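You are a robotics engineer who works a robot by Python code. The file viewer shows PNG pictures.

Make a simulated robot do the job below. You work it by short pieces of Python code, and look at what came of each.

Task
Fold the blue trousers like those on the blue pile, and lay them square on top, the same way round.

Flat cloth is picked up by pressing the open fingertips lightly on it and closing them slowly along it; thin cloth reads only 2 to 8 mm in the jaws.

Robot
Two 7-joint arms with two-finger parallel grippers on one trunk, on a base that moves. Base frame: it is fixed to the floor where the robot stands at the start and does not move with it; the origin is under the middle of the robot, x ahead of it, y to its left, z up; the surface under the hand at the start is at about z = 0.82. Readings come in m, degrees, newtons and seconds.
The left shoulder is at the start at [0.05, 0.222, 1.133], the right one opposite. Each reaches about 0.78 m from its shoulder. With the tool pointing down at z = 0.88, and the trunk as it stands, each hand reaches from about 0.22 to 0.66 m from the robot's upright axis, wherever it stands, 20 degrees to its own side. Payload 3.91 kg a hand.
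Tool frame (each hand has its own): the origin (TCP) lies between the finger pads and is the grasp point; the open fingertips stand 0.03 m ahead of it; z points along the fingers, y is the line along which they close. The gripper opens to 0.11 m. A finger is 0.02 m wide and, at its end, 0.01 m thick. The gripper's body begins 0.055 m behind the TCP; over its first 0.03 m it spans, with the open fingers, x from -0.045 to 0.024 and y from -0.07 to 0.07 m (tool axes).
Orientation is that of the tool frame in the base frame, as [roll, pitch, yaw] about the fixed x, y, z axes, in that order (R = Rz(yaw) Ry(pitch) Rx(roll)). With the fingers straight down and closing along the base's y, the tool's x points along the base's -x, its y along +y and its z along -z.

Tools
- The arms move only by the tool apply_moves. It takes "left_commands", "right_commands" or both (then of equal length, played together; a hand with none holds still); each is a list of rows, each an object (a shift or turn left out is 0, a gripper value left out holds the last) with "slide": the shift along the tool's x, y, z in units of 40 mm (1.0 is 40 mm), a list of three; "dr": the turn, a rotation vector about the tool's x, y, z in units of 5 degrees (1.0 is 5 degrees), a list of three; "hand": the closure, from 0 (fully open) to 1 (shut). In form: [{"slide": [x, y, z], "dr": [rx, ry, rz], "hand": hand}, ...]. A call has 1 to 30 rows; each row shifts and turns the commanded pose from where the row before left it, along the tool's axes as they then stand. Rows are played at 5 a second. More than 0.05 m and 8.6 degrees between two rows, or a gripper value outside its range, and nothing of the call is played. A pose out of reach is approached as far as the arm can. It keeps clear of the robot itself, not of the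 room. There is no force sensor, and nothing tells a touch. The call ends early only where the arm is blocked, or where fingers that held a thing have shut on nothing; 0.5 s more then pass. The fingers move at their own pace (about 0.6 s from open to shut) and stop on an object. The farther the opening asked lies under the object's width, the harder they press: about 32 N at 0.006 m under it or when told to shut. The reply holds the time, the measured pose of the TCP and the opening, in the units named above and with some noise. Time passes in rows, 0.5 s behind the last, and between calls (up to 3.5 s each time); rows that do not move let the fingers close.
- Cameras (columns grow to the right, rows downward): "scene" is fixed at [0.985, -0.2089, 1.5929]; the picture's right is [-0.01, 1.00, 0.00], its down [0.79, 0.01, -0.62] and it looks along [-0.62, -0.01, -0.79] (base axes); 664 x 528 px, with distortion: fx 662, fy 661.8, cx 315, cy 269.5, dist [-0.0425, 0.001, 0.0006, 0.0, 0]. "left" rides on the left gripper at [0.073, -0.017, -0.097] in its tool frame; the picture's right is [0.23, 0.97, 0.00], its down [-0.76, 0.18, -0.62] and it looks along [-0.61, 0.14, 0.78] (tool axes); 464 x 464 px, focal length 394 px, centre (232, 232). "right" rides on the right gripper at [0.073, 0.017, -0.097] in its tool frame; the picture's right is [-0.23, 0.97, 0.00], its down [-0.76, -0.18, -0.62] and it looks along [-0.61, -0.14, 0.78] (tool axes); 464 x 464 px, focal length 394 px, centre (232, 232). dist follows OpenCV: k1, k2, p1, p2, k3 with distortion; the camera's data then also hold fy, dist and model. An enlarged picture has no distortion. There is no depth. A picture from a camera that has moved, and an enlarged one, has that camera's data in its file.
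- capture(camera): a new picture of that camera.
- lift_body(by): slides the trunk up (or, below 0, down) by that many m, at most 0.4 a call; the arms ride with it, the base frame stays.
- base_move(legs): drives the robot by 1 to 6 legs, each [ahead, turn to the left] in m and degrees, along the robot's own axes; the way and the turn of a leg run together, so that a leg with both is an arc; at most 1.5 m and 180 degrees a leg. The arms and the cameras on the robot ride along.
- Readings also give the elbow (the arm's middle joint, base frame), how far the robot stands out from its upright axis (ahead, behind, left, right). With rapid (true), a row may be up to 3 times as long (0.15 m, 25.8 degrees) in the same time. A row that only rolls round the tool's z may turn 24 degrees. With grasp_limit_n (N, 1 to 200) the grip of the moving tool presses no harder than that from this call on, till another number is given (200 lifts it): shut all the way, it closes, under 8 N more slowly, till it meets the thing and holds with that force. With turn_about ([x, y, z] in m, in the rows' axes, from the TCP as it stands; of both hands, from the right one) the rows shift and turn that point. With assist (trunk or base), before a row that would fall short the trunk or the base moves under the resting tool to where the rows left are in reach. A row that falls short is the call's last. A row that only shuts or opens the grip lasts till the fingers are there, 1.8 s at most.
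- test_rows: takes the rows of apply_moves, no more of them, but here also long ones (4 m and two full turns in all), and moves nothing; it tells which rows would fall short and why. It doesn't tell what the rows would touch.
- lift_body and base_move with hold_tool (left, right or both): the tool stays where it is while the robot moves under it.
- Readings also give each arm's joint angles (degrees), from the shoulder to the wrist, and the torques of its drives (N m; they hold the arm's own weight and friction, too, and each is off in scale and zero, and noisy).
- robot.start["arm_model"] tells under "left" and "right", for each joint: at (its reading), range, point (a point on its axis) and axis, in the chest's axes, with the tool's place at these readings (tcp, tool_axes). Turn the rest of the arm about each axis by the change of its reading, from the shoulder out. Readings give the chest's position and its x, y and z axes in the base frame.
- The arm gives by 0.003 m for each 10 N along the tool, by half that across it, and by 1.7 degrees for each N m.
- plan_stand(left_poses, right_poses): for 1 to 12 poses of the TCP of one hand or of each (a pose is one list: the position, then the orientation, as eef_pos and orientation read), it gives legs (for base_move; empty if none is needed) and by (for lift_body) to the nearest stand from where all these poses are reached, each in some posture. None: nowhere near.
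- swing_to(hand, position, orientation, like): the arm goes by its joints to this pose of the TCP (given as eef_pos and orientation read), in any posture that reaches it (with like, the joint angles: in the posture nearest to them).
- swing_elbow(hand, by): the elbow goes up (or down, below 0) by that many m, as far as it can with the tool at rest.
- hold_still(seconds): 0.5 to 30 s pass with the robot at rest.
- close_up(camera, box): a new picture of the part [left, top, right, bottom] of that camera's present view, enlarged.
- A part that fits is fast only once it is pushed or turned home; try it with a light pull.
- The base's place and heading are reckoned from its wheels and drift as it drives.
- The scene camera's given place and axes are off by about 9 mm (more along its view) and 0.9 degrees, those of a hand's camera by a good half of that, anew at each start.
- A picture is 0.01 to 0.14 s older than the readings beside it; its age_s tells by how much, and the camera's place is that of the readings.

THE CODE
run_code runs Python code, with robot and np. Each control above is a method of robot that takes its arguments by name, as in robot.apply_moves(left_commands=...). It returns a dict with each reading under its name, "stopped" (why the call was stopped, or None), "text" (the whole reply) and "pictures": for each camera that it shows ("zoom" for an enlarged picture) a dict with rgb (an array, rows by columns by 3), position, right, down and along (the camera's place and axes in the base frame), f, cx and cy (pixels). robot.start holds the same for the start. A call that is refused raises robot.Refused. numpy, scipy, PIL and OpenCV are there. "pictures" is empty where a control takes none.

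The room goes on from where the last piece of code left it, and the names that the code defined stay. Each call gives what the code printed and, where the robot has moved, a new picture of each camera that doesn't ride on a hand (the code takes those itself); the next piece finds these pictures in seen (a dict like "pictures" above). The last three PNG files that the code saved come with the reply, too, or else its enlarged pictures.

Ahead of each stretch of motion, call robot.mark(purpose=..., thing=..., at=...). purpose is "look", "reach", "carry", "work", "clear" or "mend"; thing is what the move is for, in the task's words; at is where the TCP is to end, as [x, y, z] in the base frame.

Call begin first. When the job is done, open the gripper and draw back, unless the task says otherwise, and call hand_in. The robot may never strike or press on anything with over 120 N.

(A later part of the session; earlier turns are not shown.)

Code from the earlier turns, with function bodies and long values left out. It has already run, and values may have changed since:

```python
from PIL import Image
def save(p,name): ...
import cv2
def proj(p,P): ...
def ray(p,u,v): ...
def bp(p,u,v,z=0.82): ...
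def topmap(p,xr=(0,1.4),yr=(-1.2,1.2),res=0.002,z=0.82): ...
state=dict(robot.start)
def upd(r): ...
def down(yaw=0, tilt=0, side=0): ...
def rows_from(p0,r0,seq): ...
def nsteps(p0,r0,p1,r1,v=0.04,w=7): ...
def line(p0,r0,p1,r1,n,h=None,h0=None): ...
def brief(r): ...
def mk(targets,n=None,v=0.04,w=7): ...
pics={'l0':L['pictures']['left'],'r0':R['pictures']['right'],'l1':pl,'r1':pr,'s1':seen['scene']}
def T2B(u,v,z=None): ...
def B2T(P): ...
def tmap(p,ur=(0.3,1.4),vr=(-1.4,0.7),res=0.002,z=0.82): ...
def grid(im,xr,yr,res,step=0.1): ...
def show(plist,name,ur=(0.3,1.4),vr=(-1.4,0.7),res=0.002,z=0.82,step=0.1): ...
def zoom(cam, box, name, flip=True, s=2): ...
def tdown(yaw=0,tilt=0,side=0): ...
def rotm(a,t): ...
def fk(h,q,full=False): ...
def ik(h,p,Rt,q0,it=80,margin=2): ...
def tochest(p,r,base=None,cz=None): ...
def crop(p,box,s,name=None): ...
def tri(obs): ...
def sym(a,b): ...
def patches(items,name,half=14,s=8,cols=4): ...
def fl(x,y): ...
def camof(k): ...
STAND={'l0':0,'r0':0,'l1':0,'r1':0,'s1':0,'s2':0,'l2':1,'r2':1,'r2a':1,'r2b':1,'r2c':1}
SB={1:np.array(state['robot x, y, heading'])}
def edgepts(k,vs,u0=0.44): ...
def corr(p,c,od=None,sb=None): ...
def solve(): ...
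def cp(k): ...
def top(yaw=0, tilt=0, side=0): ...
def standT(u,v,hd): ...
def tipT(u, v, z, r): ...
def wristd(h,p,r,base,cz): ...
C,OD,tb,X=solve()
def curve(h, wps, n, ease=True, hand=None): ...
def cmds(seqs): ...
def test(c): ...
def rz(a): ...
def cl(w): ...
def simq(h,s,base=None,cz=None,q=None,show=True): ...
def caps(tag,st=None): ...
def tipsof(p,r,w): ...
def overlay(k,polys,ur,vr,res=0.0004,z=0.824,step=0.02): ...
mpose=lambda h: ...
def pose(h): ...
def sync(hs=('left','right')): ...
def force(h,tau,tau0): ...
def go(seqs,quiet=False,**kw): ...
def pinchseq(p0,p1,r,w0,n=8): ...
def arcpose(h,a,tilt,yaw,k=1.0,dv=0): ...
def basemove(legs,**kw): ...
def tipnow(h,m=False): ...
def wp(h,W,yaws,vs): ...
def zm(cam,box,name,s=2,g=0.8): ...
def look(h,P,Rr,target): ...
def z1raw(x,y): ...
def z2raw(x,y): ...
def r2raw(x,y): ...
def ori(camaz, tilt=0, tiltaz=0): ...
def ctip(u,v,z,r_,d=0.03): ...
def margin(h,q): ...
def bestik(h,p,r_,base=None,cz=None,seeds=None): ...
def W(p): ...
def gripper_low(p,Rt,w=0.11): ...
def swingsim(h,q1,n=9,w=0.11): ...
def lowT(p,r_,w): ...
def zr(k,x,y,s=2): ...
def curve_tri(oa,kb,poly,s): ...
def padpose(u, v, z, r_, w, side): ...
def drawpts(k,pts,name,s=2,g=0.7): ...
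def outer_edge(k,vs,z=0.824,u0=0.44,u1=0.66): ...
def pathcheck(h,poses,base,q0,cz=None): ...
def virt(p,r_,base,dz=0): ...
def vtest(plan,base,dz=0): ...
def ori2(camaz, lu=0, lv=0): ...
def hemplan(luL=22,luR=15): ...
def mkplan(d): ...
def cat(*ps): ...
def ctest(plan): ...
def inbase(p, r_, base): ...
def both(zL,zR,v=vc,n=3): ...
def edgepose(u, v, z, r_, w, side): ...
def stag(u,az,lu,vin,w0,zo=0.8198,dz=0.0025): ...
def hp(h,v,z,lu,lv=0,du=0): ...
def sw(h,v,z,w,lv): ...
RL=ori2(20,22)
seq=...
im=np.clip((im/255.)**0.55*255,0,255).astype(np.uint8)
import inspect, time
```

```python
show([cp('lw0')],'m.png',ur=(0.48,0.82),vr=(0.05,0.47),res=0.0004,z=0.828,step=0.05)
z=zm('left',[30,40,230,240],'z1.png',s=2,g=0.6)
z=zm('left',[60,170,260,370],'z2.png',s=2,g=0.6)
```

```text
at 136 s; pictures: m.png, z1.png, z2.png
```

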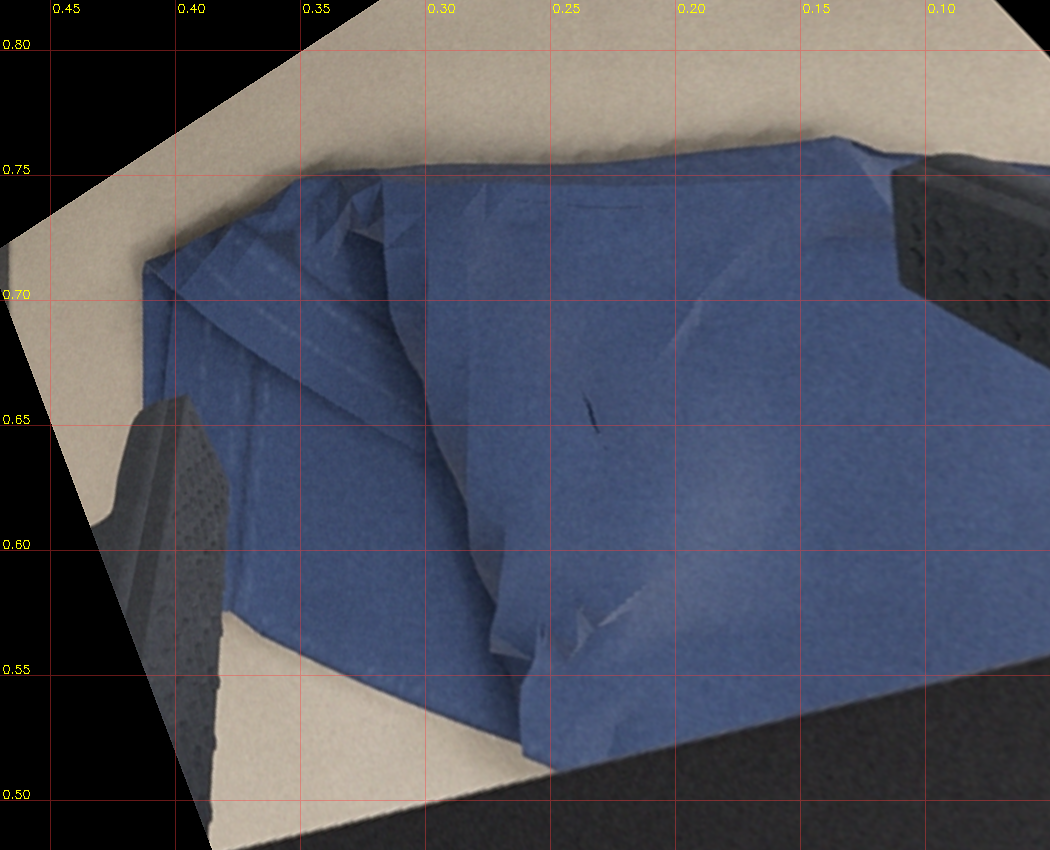

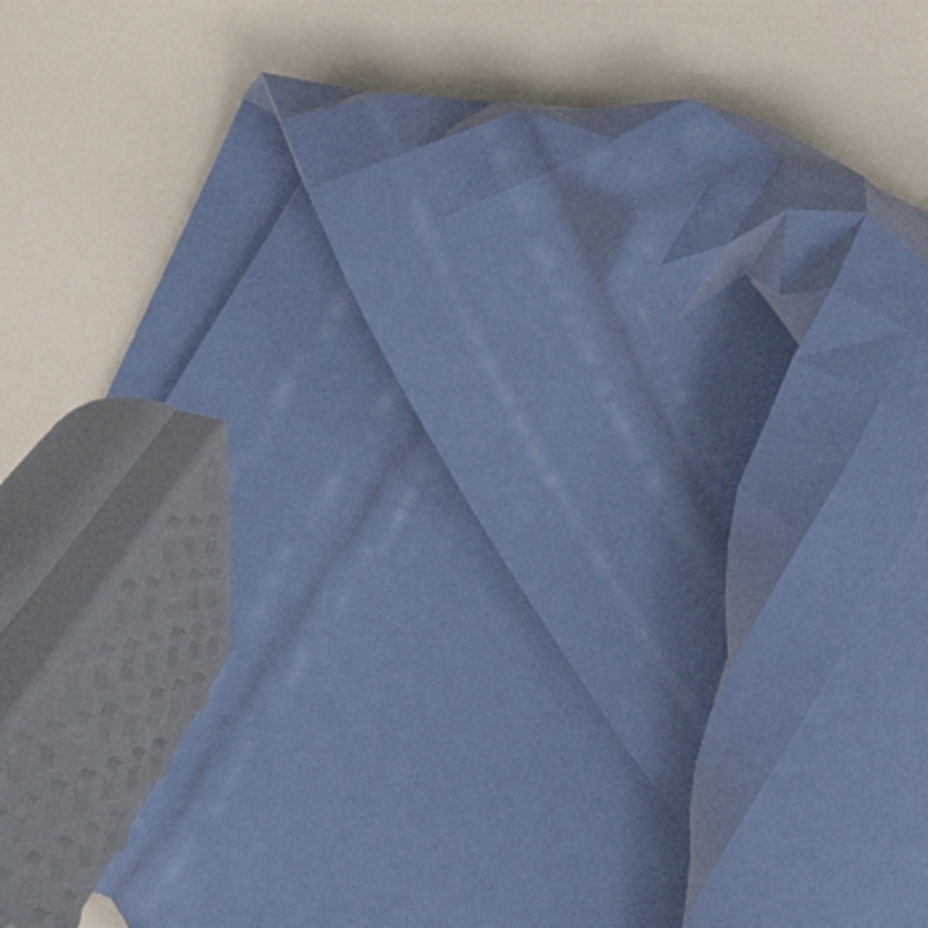

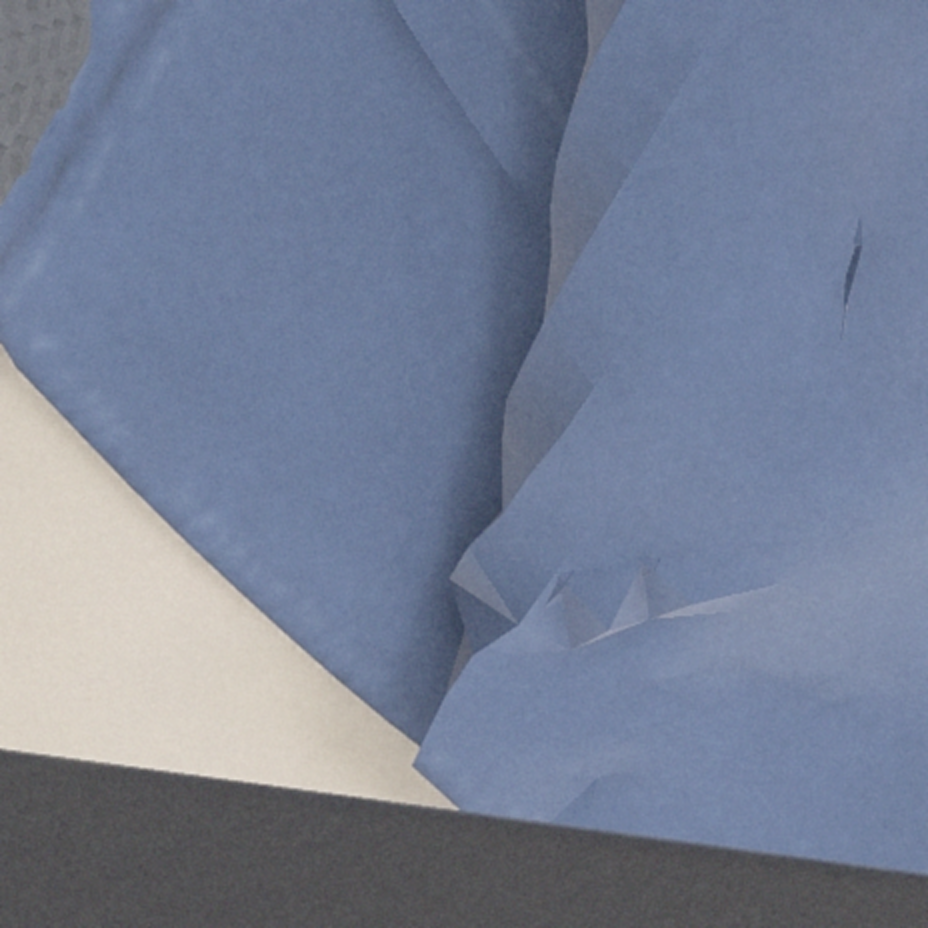

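```python
for k,p in pics.items():
    try:
        print(k,STAND.get(k),np.round(B2T(p['position']),2),np.round(B2T(p['along']),2),p['rgb'].shape)
    except Exception as e: print(k,e)
print(SB,OD)
print(state['stands out'],state['trunk travel left (down, up)'])
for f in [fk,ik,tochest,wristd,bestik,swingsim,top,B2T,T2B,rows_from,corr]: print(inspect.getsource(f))
print(robot.start['arm_model']['left'])
```

```text
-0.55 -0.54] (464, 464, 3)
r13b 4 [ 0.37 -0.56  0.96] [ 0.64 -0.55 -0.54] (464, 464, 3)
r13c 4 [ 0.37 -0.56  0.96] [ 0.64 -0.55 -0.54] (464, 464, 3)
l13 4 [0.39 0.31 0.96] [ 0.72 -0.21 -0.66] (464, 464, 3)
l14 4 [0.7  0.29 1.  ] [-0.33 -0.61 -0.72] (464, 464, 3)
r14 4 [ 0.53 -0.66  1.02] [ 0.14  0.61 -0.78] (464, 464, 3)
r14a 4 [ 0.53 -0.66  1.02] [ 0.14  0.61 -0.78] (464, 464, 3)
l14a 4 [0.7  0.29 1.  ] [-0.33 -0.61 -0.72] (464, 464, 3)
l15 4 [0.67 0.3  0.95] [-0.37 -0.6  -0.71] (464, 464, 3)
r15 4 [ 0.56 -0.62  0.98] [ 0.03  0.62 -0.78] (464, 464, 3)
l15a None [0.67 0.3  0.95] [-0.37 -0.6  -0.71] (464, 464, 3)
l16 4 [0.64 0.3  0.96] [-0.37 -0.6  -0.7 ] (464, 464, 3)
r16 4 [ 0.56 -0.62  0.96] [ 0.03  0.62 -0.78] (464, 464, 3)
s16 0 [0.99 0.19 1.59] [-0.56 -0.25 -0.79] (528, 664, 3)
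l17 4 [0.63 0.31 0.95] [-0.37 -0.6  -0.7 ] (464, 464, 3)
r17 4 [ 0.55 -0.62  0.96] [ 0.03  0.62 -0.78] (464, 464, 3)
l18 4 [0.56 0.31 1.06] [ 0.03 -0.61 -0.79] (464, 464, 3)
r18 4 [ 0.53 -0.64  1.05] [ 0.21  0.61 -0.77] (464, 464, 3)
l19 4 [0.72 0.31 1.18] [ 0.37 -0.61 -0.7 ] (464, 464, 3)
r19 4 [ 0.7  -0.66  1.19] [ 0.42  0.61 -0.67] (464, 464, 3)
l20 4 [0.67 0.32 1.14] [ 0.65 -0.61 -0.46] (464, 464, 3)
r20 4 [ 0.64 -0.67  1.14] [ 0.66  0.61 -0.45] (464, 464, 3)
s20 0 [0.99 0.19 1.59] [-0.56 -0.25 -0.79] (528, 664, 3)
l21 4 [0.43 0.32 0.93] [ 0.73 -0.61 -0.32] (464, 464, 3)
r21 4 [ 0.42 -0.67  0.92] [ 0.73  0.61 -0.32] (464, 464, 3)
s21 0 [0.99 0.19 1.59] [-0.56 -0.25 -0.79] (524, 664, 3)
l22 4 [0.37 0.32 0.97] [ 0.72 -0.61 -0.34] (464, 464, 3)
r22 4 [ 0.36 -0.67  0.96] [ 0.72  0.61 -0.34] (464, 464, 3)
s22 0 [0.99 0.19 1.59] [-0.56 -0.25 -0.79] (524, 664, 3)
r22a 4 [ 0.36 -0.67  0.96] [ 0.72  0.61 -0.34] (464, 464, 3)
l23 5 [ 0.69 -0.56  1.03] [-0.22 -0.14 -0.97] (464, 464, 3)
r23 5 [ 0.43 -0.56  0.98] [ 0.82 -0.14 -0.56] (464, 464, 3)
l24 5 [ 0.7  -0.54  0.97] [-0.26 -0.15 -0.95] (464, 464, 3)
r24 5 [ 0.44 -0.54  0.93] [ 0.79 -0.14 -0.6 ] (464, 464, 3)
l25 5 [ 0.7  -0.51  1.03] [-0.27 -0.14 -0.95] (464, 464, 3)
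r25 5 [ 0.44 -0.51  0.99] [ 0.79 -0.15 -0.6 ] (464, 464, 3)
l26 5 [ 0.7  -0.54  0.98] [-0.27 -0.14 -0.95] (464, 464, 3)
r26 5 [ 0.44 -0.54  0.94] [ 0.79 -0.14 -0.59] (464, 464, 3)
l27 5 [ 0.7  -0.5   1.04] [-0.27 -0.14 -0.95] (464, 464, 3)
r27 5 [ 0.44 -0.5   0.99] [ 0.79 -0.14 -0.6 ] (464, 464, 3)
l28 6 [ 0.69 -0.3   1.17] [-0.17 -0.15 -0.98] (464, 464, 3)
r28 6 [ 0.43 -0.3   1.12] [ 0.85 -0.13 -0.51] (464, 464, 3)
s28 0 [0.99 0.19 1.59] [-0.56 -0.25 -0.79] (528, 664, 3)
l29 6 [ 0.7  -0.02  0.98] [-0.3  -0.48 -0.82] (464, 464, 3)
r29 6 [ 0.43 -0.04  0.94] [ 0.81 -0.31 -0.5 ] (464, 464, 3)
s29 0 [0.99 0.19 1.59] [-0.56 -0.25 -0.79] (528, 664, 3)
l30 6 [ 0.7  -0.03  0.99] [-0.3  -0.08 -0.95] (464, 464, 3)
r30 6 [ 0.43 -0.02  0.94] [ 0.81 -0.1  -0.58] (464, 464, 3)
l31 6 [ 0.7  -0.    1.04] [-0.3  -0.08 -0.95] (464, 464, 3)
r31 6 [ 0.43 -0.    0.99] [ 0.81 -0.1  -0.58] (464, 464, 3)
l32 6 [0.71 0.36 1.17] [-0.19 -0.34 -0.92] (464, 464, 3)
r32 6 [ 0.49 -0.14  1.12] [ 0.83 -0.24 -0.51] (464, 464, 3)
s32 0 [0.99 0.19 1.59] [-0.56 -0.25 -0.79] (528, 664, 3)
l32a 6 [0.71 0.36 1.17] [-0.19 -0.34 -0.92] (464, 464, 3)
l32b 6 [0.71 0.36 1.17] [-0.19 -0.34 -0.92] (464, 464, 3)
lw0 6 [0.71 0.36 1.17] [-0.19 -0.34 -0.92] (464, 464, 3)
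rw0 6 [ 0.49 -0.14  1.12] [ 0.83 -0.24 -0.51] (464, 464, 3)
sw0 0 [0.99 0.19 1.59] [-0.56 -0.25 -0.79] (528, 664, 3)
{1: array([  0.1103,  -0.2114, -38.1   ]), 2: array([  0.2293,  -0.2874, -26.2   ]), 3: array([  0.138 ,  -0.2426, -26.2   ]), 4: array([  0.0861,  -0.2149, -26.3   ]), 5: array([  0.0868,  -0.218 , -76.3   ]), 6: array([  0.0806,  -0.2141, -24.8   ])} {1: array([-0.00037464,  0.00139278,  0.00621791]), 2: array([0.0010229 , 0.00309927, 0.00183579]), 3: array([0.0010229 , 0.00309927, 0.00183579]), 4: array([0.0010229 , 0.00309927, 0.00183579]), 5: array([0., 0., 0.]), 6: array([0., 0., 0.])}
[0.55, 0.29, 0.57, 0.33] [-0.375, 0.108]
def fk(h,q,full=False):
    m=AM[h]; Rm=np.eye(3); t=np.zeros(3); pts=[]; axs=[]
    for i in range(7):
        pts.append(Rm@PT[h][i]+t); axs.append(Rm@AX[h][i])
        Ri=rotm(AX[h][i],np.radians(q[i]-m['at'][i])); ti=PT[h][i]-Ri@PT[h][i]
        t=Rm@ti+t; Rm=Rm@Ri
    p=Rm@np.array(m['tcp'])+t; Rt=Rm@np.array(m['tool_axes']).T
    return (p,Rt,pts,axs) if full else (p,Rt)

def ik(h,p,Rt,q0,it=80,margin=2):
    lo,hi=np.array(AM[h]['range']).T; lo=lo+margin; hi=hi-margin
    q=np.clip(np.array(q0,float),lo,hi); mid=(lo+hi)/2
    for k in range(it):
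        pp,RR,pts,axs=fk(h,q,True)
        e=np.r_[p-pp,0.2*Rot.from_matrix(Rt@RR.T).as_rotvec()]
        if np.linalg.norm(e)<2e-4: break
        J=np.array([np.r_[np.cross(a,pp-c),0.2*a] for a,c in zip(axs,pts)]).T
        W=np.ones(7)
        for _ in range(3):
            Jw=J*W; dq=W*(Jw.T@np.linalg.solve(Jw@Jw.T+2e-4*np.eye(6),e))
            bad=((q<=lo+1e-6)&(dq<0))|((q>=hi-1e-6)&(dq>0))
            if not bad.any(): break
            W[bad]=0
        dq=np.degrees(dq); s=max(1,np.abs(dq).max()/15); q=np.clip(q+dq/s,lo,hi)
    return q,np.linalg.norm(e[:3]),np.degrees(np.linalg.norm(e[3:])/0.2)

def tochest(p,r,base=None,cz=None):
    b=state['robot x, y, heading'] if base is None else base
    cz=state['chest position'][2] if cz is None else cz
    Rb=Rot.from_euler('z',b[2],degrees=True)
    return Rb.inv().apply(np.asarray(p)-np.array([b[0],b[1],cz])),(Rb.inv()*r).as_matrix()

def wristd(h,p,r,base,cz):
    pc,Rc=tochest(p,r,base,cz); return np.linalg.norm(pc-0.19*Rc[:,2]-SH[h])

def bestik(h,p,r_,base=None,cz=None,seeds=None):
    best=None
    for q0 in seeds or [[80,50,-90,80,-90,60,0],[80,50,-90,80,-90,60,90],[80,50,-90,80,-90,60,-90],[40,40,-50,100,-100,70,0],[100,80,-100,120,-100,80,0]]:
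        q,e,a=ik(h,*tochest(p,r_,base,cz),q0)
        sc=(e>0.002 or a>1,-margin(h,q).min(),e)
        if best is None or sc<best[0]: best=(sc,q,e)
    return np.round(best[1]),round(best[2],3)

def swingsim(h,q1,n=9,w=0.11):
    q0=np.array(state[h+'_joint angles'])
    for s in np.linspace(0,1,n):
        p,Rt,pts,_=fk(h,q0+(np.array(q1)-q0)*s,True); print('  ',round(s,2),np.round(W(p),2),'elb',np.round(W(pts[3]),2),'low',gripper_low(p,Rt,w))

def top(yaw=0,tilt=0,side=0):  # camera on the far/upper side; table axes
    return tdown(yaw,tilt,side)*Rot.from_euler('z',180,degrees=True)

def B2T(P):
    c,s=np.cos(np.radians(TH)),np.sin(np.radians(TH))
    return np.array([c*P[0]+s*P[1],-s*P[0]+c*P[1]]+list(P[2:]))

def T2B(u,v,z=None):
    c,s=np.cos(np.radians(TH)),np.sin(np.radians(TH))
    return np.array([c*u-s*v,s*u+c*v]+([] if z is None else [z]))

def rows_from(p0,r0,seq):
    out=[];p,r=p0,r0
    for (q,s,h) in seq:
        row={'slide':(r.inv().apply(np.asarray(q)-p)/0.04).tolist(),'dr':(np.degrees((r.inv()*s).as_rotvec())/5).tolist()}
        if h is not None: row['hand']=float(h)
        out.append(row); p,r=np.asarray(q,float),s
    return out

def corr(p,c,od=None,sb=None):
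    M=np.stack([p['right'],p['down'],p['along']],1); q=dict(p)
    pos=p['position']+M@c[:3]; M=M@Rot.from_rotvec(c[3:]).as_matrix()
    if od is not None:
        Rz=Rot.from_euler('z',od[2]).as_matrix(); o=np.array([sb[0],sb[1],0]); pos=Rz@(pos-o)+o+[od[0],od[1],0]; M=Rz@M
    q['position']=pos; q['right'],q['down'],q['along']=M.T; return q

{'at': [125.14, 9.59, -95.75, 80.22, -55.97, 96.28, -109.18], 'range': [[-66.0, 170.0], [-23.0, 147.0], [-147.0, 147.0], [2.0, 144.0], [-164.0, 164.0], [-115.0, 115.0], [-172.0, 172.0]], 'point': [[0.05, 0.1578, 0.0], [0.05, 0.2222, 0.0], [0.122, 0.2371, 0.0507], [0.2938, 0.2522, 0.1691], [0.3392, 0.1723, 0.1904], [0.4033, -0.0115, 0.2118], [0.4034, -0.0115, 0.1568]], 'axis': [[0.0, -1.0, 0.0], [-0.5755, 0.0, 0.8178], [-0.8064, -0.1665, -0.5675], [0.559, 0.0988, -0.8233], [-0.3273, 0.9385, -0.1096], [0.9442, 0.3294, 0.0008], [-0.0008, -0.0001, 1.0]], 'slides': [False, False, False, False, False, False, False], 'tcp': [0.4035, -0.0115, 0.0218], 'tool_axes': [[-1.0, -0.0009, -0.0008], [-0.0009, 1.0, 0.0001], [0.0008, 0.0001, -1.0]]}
at 136 s; pictures: none, as the robot has not moved
```

```python
ks=[]
for k,p in pics.items():
    uv,zz=proj(p,T2B(0.65,-1.15,0.82))
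    if zz>0 and 0<uv[0]<464 and 0<uv[1]<330 and k[0] in 'lr': ks.append(k)
print([(k,np.round(B2T(pics[k]['position']),2).tolist()) for k in ks])
ims=[]
for k in ks[:9]:
    im=cv2.resize(pics[k]['rgb'],(464,464)).copy(); cv2.putText(im,k,(5,20),0,0.7,(255,0,0),2); ims.append(im)
while len(ims)%3: ims.append(np.zeros((464,464,3),np.uint8))
Image.fromarray(np.vstack([np.hstack(ims[i:i+3]) for i in range(0,len(ims),3)])).save('a.png')
```

```text
[('r2', [0.39, -0.57, 1.4]), ('r3', [0.61, -0.54, 1.4]), ('r13', [0.37, -0.56, 0.96])]
at 136 s; pictures: a.png
```

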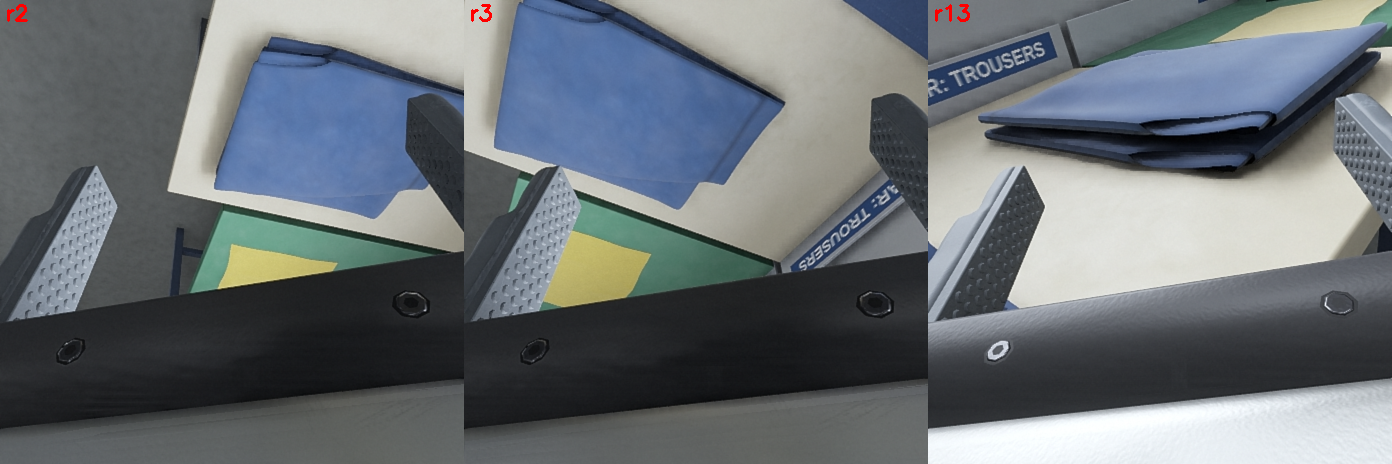

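```python
show([cp('r2'),cp('r3')],'m.png',ur=(0.40,1.0),vr=(-1.35,-0.6),res=0.0008,z=0.857,step=0.05)
X,e=tri([(cp('r2'),224,206),(cp('r3'),519-464,173)]); print(B2T(X),e)
for px in [(178,228),(172,290)]: print(B2T(bp(cp('r2'),*px,0.02)))
print([k for k in pics])
```

```text
[ 0.55553721 -1.09595511  0.81880616] [array([ 0.1, -0. ]), array([0., 0.])]
[ 0.5954647  -2.01775785  0.02      ]
[ 0.67165227 -2.56044619  0.02      ]
['l0', 'r0', 'l1', 'r1', 's1', 'l2', 'r2', 'r2a', 'r2b', 'r2c', 's2', 'l3', 'r3', 'l4', 'r4', 'l5', 'r5', 'l6', 'r6', 'l7', 'r7', 'l8', 'r8', 'l9', 'r9', 's9', 'l10', 'r10', 's11', 'l12', 'r12', 's12', 's12a', 'l12a', 'r12a', 'r13', 'r13a', 'r13b', 'r13c', 'l13', 'l14', 'r14', 'r14a', 'l14a', 'l15', 'r15', 'l15a', 'l16', 'r16', 's16', 'l17', 'r17', 'l18', 'r18', 'l19', 'r19', 'l20', 'r20', 's20', 'l21', 'r21', 's21', 'l22', 'r22', 's22', 'r22a', 'l23', 'r23', 'l24', 'r24', 'l25', 'r25', 'l26', 'r26', 'l27', 'r27', 'l28', 'r28', 's28', 'l29', 'r29', 's29', 'l30', 'r30', 'l31', 'r31', 'l32', 'r32', 's32', 'l32a', 'l32b', 'lw0', 'rw0', 'sw0']
at 136 s; pictures: m.png
```

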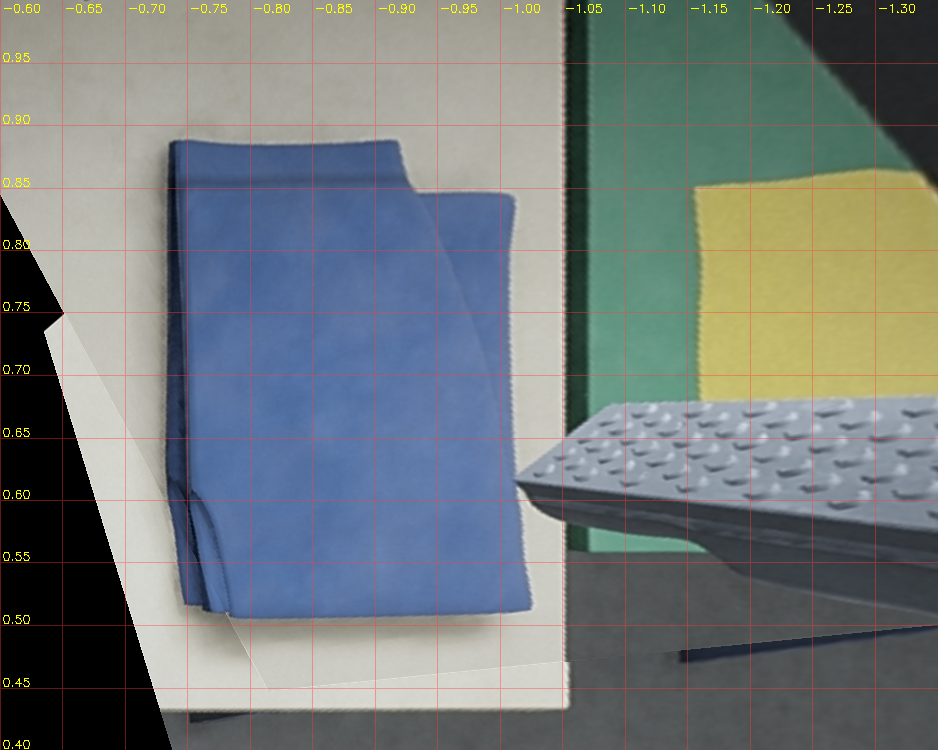

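```python
def tseq(h,L,base=None,cz=None,q=None,n=4):
    q=np.array(state[h+'_joint angles'] if q is None else q,float)
    for (u,v,z,r_) in L:
        q,e,a=ik(h,*tochest(ctip(u,v,z,r_),r_,base,cz),q)
        print(h,(u,v,z),np.round(q),round(e,4),round(a,1),'wd %.3f'%wristd(h,ctip(u,v,z,r_),r_,base,cz))
    return q
L=[(0.68,0.33,0.9,ori(56,10,20)),(0.67,0.315,0.83,ori(56)),(0.65,0.285,0.823,ori(56)),(0.67,0.35,0.86,ori2(30,10,5)),(0.68,0.375,0.825,ori2(10,15,10)),(0.66,0.385,0.821,ori2(5,15,5)),(0.66,0.385,0.821,ori2(0,15,5)),(0.66,0.36,0.95,ori2(5,15,15)),(0.66,0.25,1.08,ori2(10,20,20))]
q=tseq('left',L)
ctest(mkplan({'left':L}))
for hd in(-25,-32,-40):
    print(hd); b=standT(0.16,-0.166,hd)
    tseq('left',[(0.66,-0.05,1.12,ori2(-10,20,25)),(0.66,-0.2,1.0,ori2(0,15,30)),(0.66,-0.32,0.85,ori2(0,10,35))],b,q=q)
```

```text
left (0.68, 0.33, 0.9) [  86.   67.  -88.   70.   85.  -79. -119.] 0.0 0.0 wd 0.503
left (0.67, 0.315, 0.83) [  79.   60.  -90.   58.   90.  -79. -124.] 0.0 0.0 wd 0.531
left (0.65, 0.285, 0.823) [  79.   64.  -91.   71.   89.  -78. -115.] 0.0001 0.0 wd 0.501
left (0.67, 0.35, 0.86) [  82.   69.  -90.   70.   84.  -72. -147.] 0.0 0.0 wd 0.504
left (0.68, 0.375, 0.825) [  77.   69.  -92.   68.   80.  -61. -166.] 0.0 0.0 wd 0.507
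left (0.66, 0.385, 0.821) [  95.   73. -118.   72.   90.  -53. -170.] 0.0055 3.1 wd 0.508
left (0.66, 0.385, 0.821) [ 104.   71. -130.   75.   90.  -49. -170.] 0.0088 5.2 wd 0.508
left (0.66, 0.36, 0.95) [ 122.   73. -128.   84.   82.  -73. -164.] 0.0 0.0 wd 0.462
left (0.66, 0.25, 1.08) [ 135.   64. -121.   98.   82.  -90. -144.] 0.0001 0.0 wd 0.415
left hand would fall short: row 6, 7 (row 6: joint 7 at its end (1 is at the shoulder); short by 0.009 m and 2.0 degrees; another posture of the arm reaches the last pose; with assist the robot looks for a place from which the rows are in reach)
-25
left (0.66, -0.05, 1.12) [ 139.   48. -116.  110.   98. -111. -119.] 0.0001 0.0 wd 0.367
left (0.66, -0.2, 1.0) [ 118.   17. -119.   89.  101. -101.  -97.] 0.0 0.0 wd 0.444
left (0.66, -0.32, 0.85) [  89.  -15. -125.   35.   98. -100. -111.] 0.0002 0.0 wd 0.571
-32
left (0.66, -0.05, 1.12) [ 150.   56. -126.  116.   99. -113. -118.] 0.0 0.0 wd 0.343
left (0.66, -0.2, 1.0) [ 124.   25. -126.   97.  104.  -98.  -94.] 0.0 0.0 wd 0.417
left (0.66, -0.32, 0.85) [  95.   -4. -129.   52.  104.  -96. -102.] 0.0 0.0 wd 0.544
-40
left (0.66, -0.05, 1.12) [ 168.   61. -145.  121.  101. -113. -116.] 0.0109 0.7 wd 0.319
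left (0.66, -0.2, 1.0) [ 134.   31. -139.  106.  108.  -93.  -91.] 0.0 0.0 wd 0.385
left (0.66, -0.32, 0.85) [ 102.    6. -137.   66.  111.  -90.  -95.] 0.0001 0.0 wd 0.513
at 136 s; pictures: scene
```

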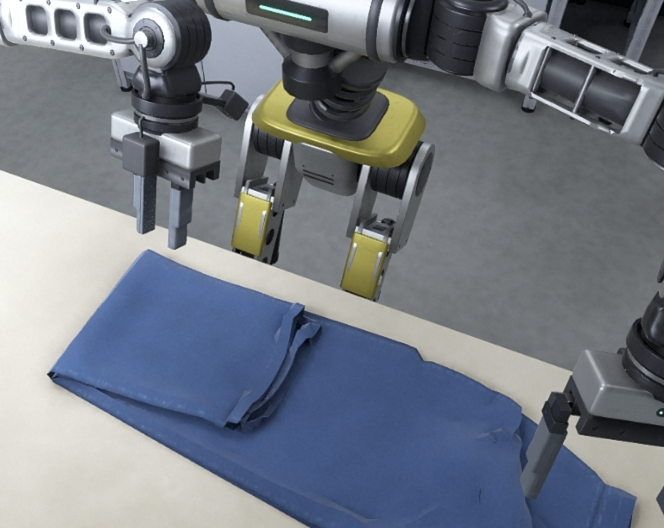

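```python
Ra=ori(56)
robot.mark(purpose='mend',thing='pleated waist corner of the blue trousers',at=ctip(0.672,0.322,0.86,Ra).tolist())
s={'left':curve('left',[(1,ctip(0.680,0.336,0.855,Ra),Ra)],10,hand=([0,1],[0,cl(0.036)]))}
cmds(s)
r=go(s); tau0=r['left_joint torques']
caps('w1')
z=zm('left',[130,60,400,330],'z1.png',s=2,g=0.6)
```

```text
left_commands 10 max step 0.022 m 5.2 deg
left tcpT [0.6801 0.336  0.885 ] err mm [0.1 0.  0. ] ang [ 0.1 -0.   0. ] w 0.0357 tau [12.33, 0.58, 4.77, -0.61, 0.06, -0.02, 0.08]
at 138 s; pictures: scene, l.png, r.png, z1.png
```

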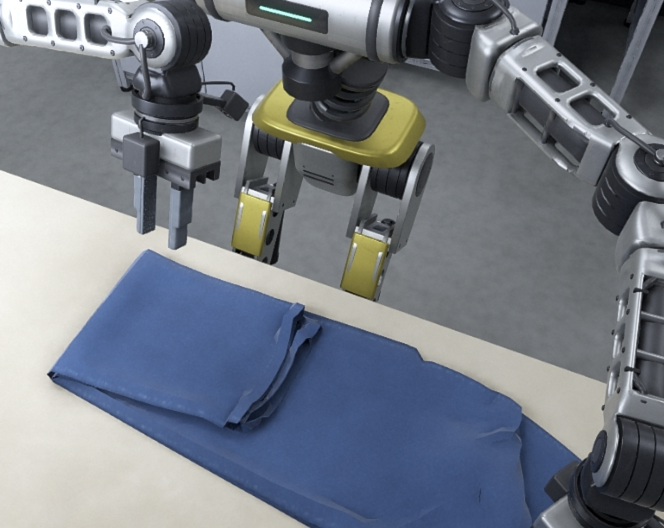

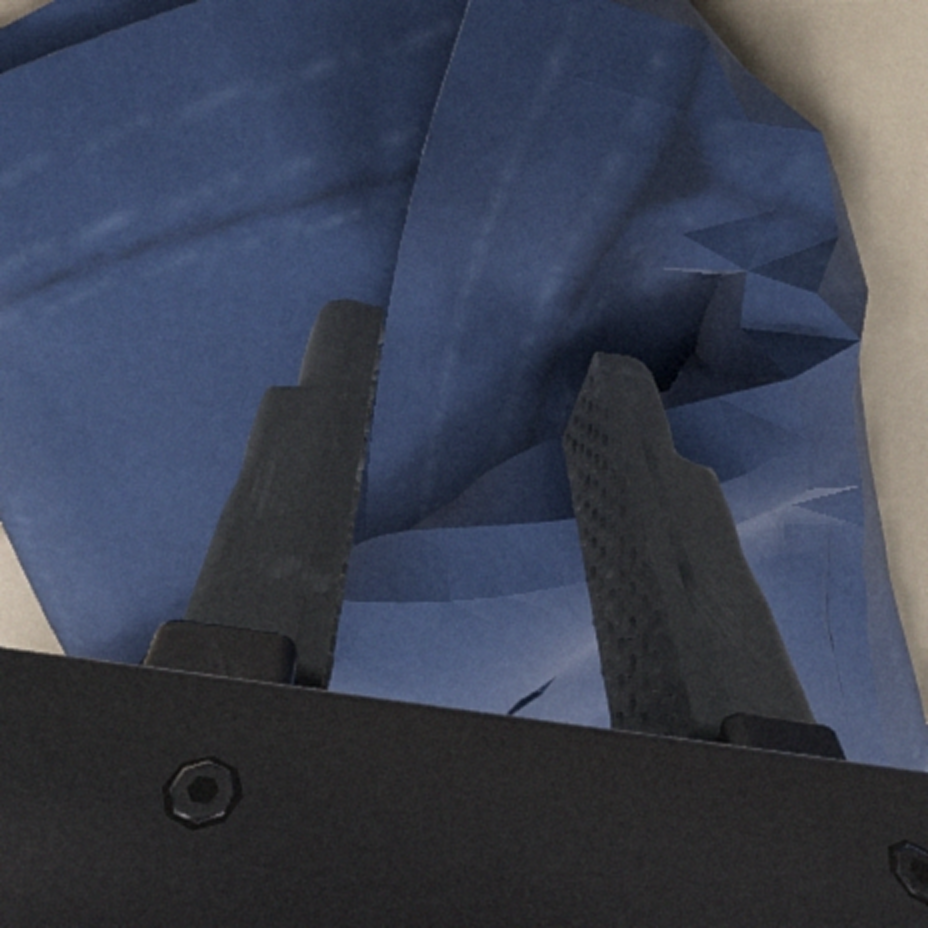

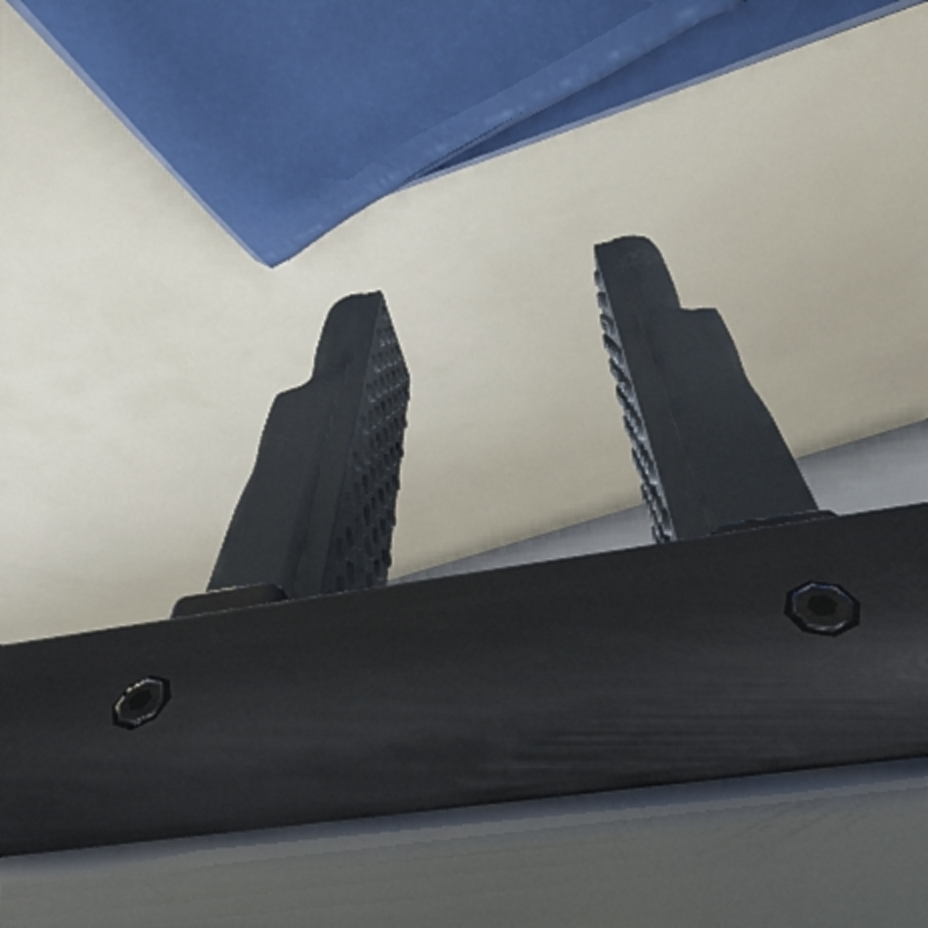

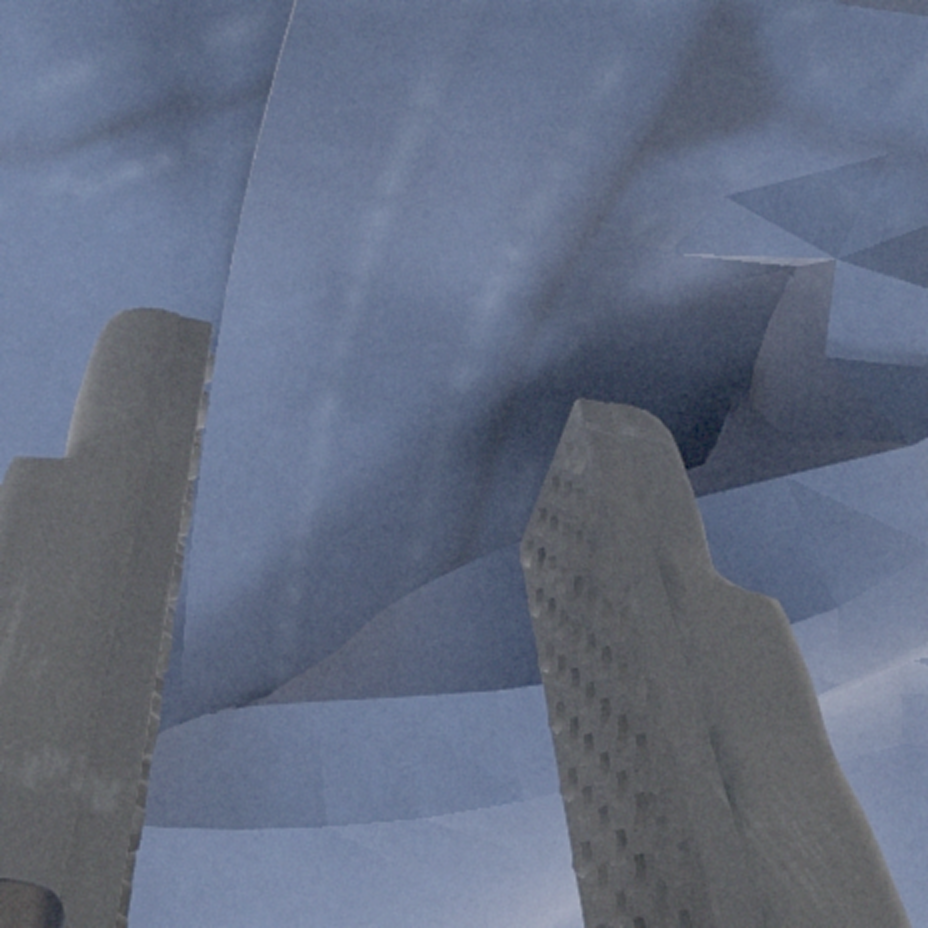

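```python
ims=[]
for k in('lw0','lw1'):
    im,_=tmap(cp(k),(0.56,0.78),(0.22,0.43),0.0004,0.826); im=np.clip((im/255.)**0.6*255,0,255).astype(np.uint8); ims.append(grid(im,(0.56,0.78),(0.22,0.43),0.0004,0.02))
Image.fromarray(np.hstack(ims)).save('m.png')
def zz0(x,y): return (cp('lw0'),30+(x+.5)*200/928-.5,40+(y+.5)*200/928-.5)
for a,b in [(zz0(750,275),zr('lw1',715,274)),(zz0(663,262),zr('lw1',685,235)),(zz0(865,212),zr('lw1',860,342)),(zr('lw0',484,470),zr('lw1',508,715)),(zr('lw0',490,440),zr('lw1',555,677))]:
    X,e=tri([a,b]); print(np.round(B2T(X),4),e)
```

```text
[0.7275 0.33   0.8314] [array([-0.3,  1.2]), array([ 2.3, -1.2])]
[0.7219 0.3446 0.8412] [array([-0.2,  0.7]), array([ 1.3, -0.7])]
[0.7448 0.3211 0.8547] [array([-0.1,  0.7]), array([ 1.5, -0.8])]
[0.653  0.2428 0.8575] [array([-0.1,  0. ]), array([ 0.2, -0. ])]
[0.6656 0.2448 0.8509] [array([ 0.6, -0.9]), array([-1.8,  0.4])]
at 138 s; pictures: m.png
```

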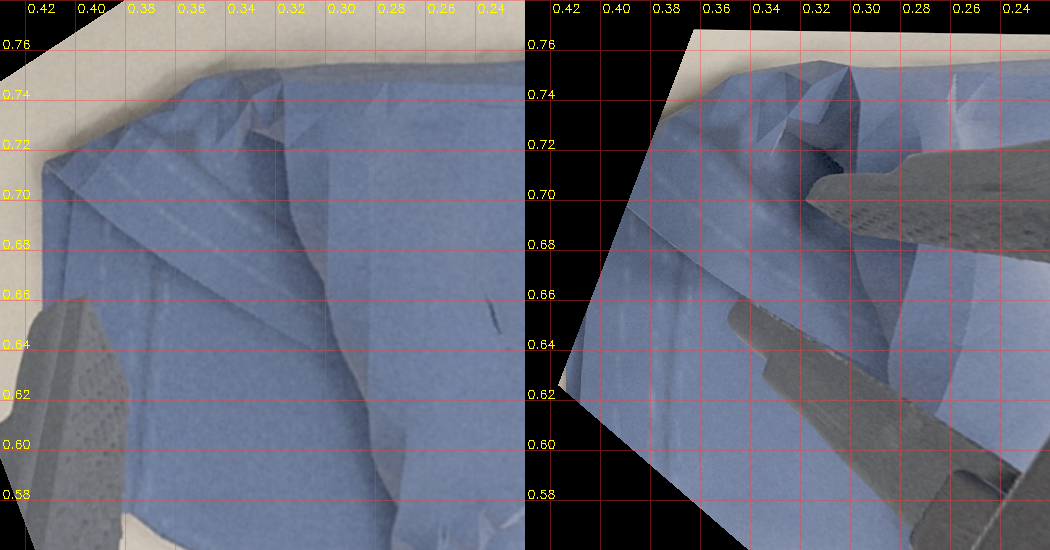

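```python
Ra=ori(57)
robot.mark(purpose='mend',thing='pleated waist corner of the blue trousers',at=ctip(0.656,0.281,0.829,Ra).tolist())
s={'left':curve('left',[(0.3,ctip(0.684,0.344,0.834,Ra),Ra),(0.5,ctip(0.678,0.326,0.8295,Ra),Ra),(1,ctip(0.656,0.281,0.829,Ra),Ra)],11)}
cmds(s)
r=go(s); tau0=r['left_joint torques']
caps('w2')
z=zm('left',[130,60,400,330],'z1.png',s=2,g=0.6)
```

```text
left_commands 11 max step 0.012 m 0.3 deg
left tcpT [0.6564 0.2811 0.8588] err mm [ 0.4  0.1 -0.2] ang [ 0.1 -0.2 -0.2] w 0.0357 tau [10.91, 0.17, 5.77, -0.85, 0.33, -0.2, -0.02]
at 141 s; pictures: scene, l.png, r.png, z1.png
```

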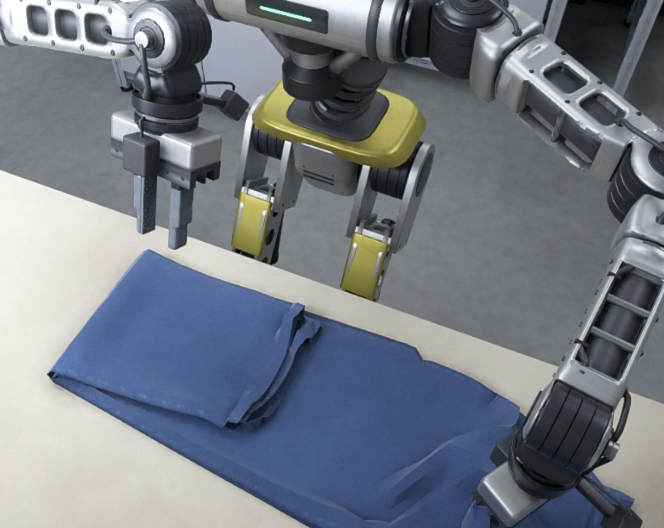

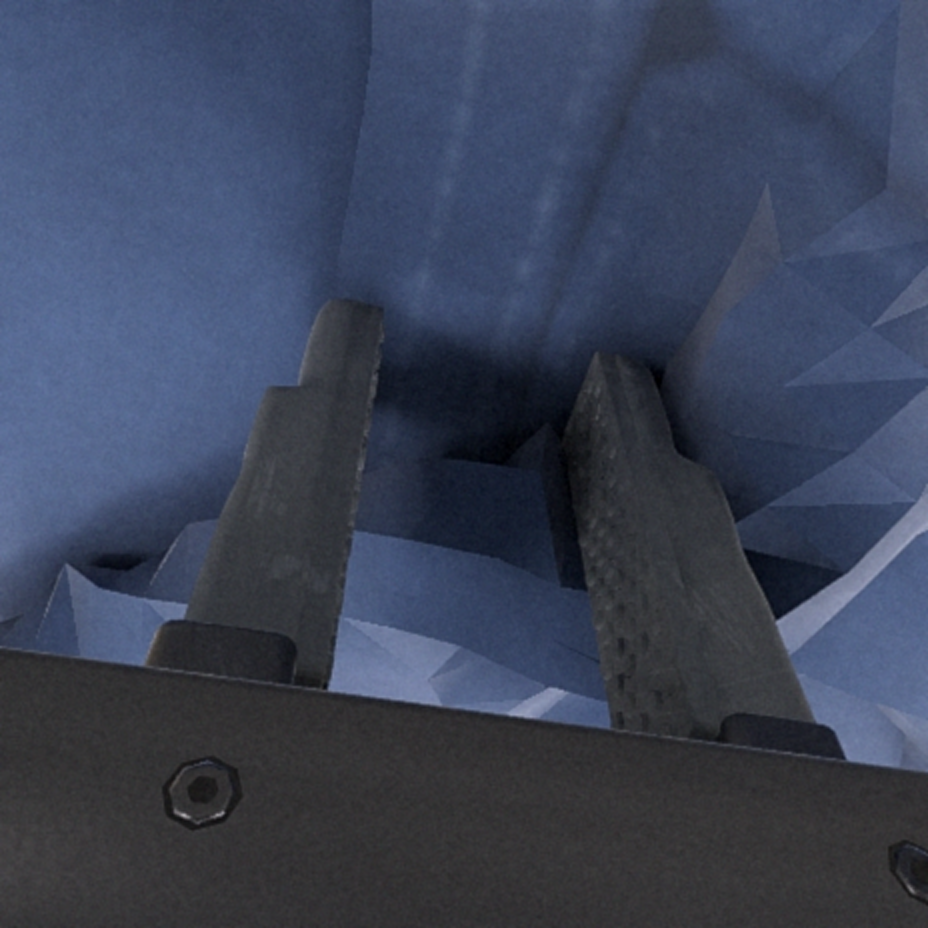

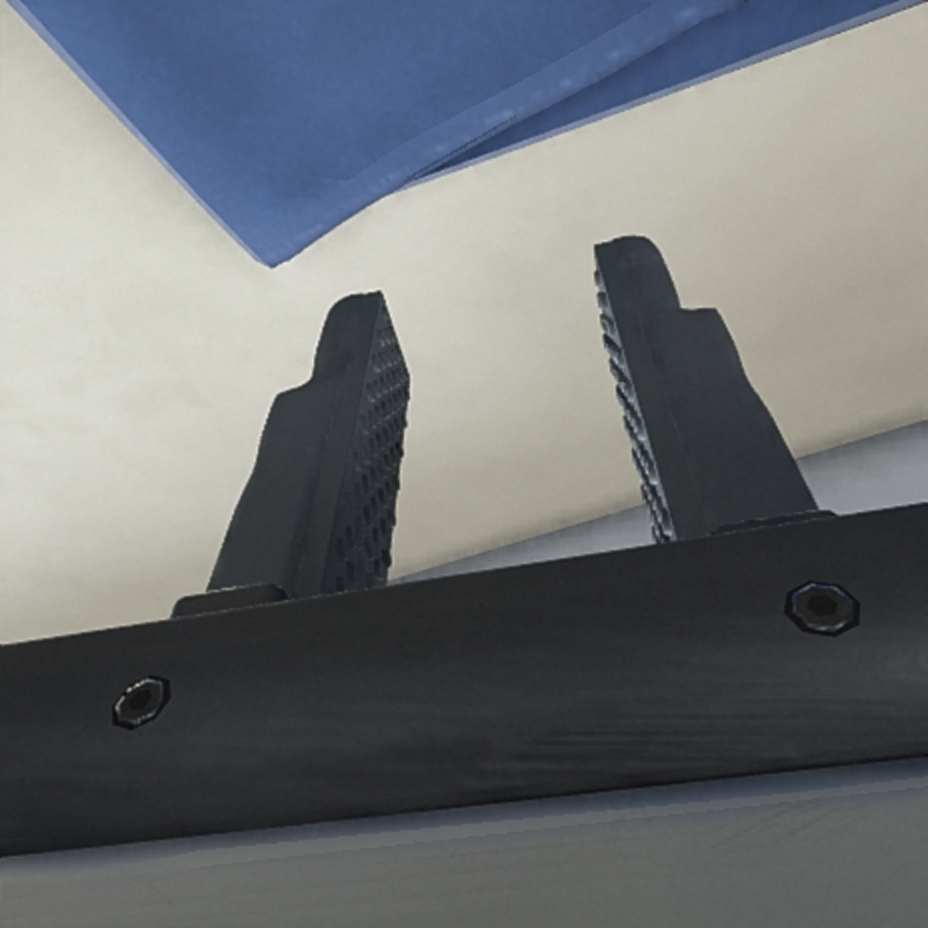

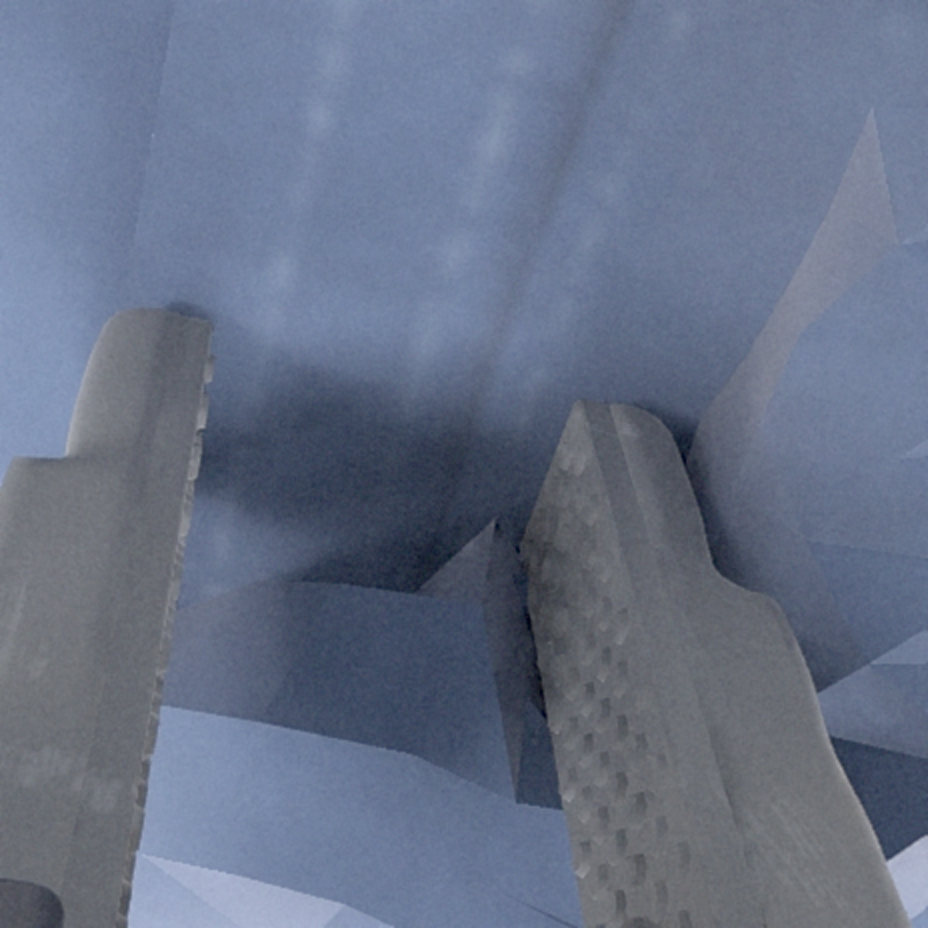

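```python
d=np.array([np.cos(np.radians(57)),np.sin(np.radians(57))]); n=np.array([d[1],-d[0]])
c0=np.array([0.656,0.281])+0.005*d+0.002*n; c1=c0+0.015*n
p0=ctip(*c0,0.8222,Ra); p1=ctip(*c1,0.8222,Ra)
robot.mark(purpose='mend',thing='pleated waist corner of the blue trousers',at=p1.tolist())
s={'left':[(ctip(*c0,0.826,Ra),Ra,None),(p0,Ra,None),(p0,Ra,None)]+pinchseq(p0,p1,Ra,0.036,7)}
r=go(s); print(force('left',r['left_joint torques'],tau0))
caps('w3')
z=zm('left',[130,60,400,330],'z1.png',s=2,g=0.6)
```

```text
left tcpT [0.6732 0.2765 0.8556] err mm [0.2 0.6 3.4] ang [-0.  -0.1  0.2] w 0.0042 tau [9.5, -0.73, 4.4, -0.39, 0.29, 0.43, 0.02]
[-2.01480635  0.58260238  5.07037313]
at 143 s; pictures: scene, l.png, r.png, z1.png
```

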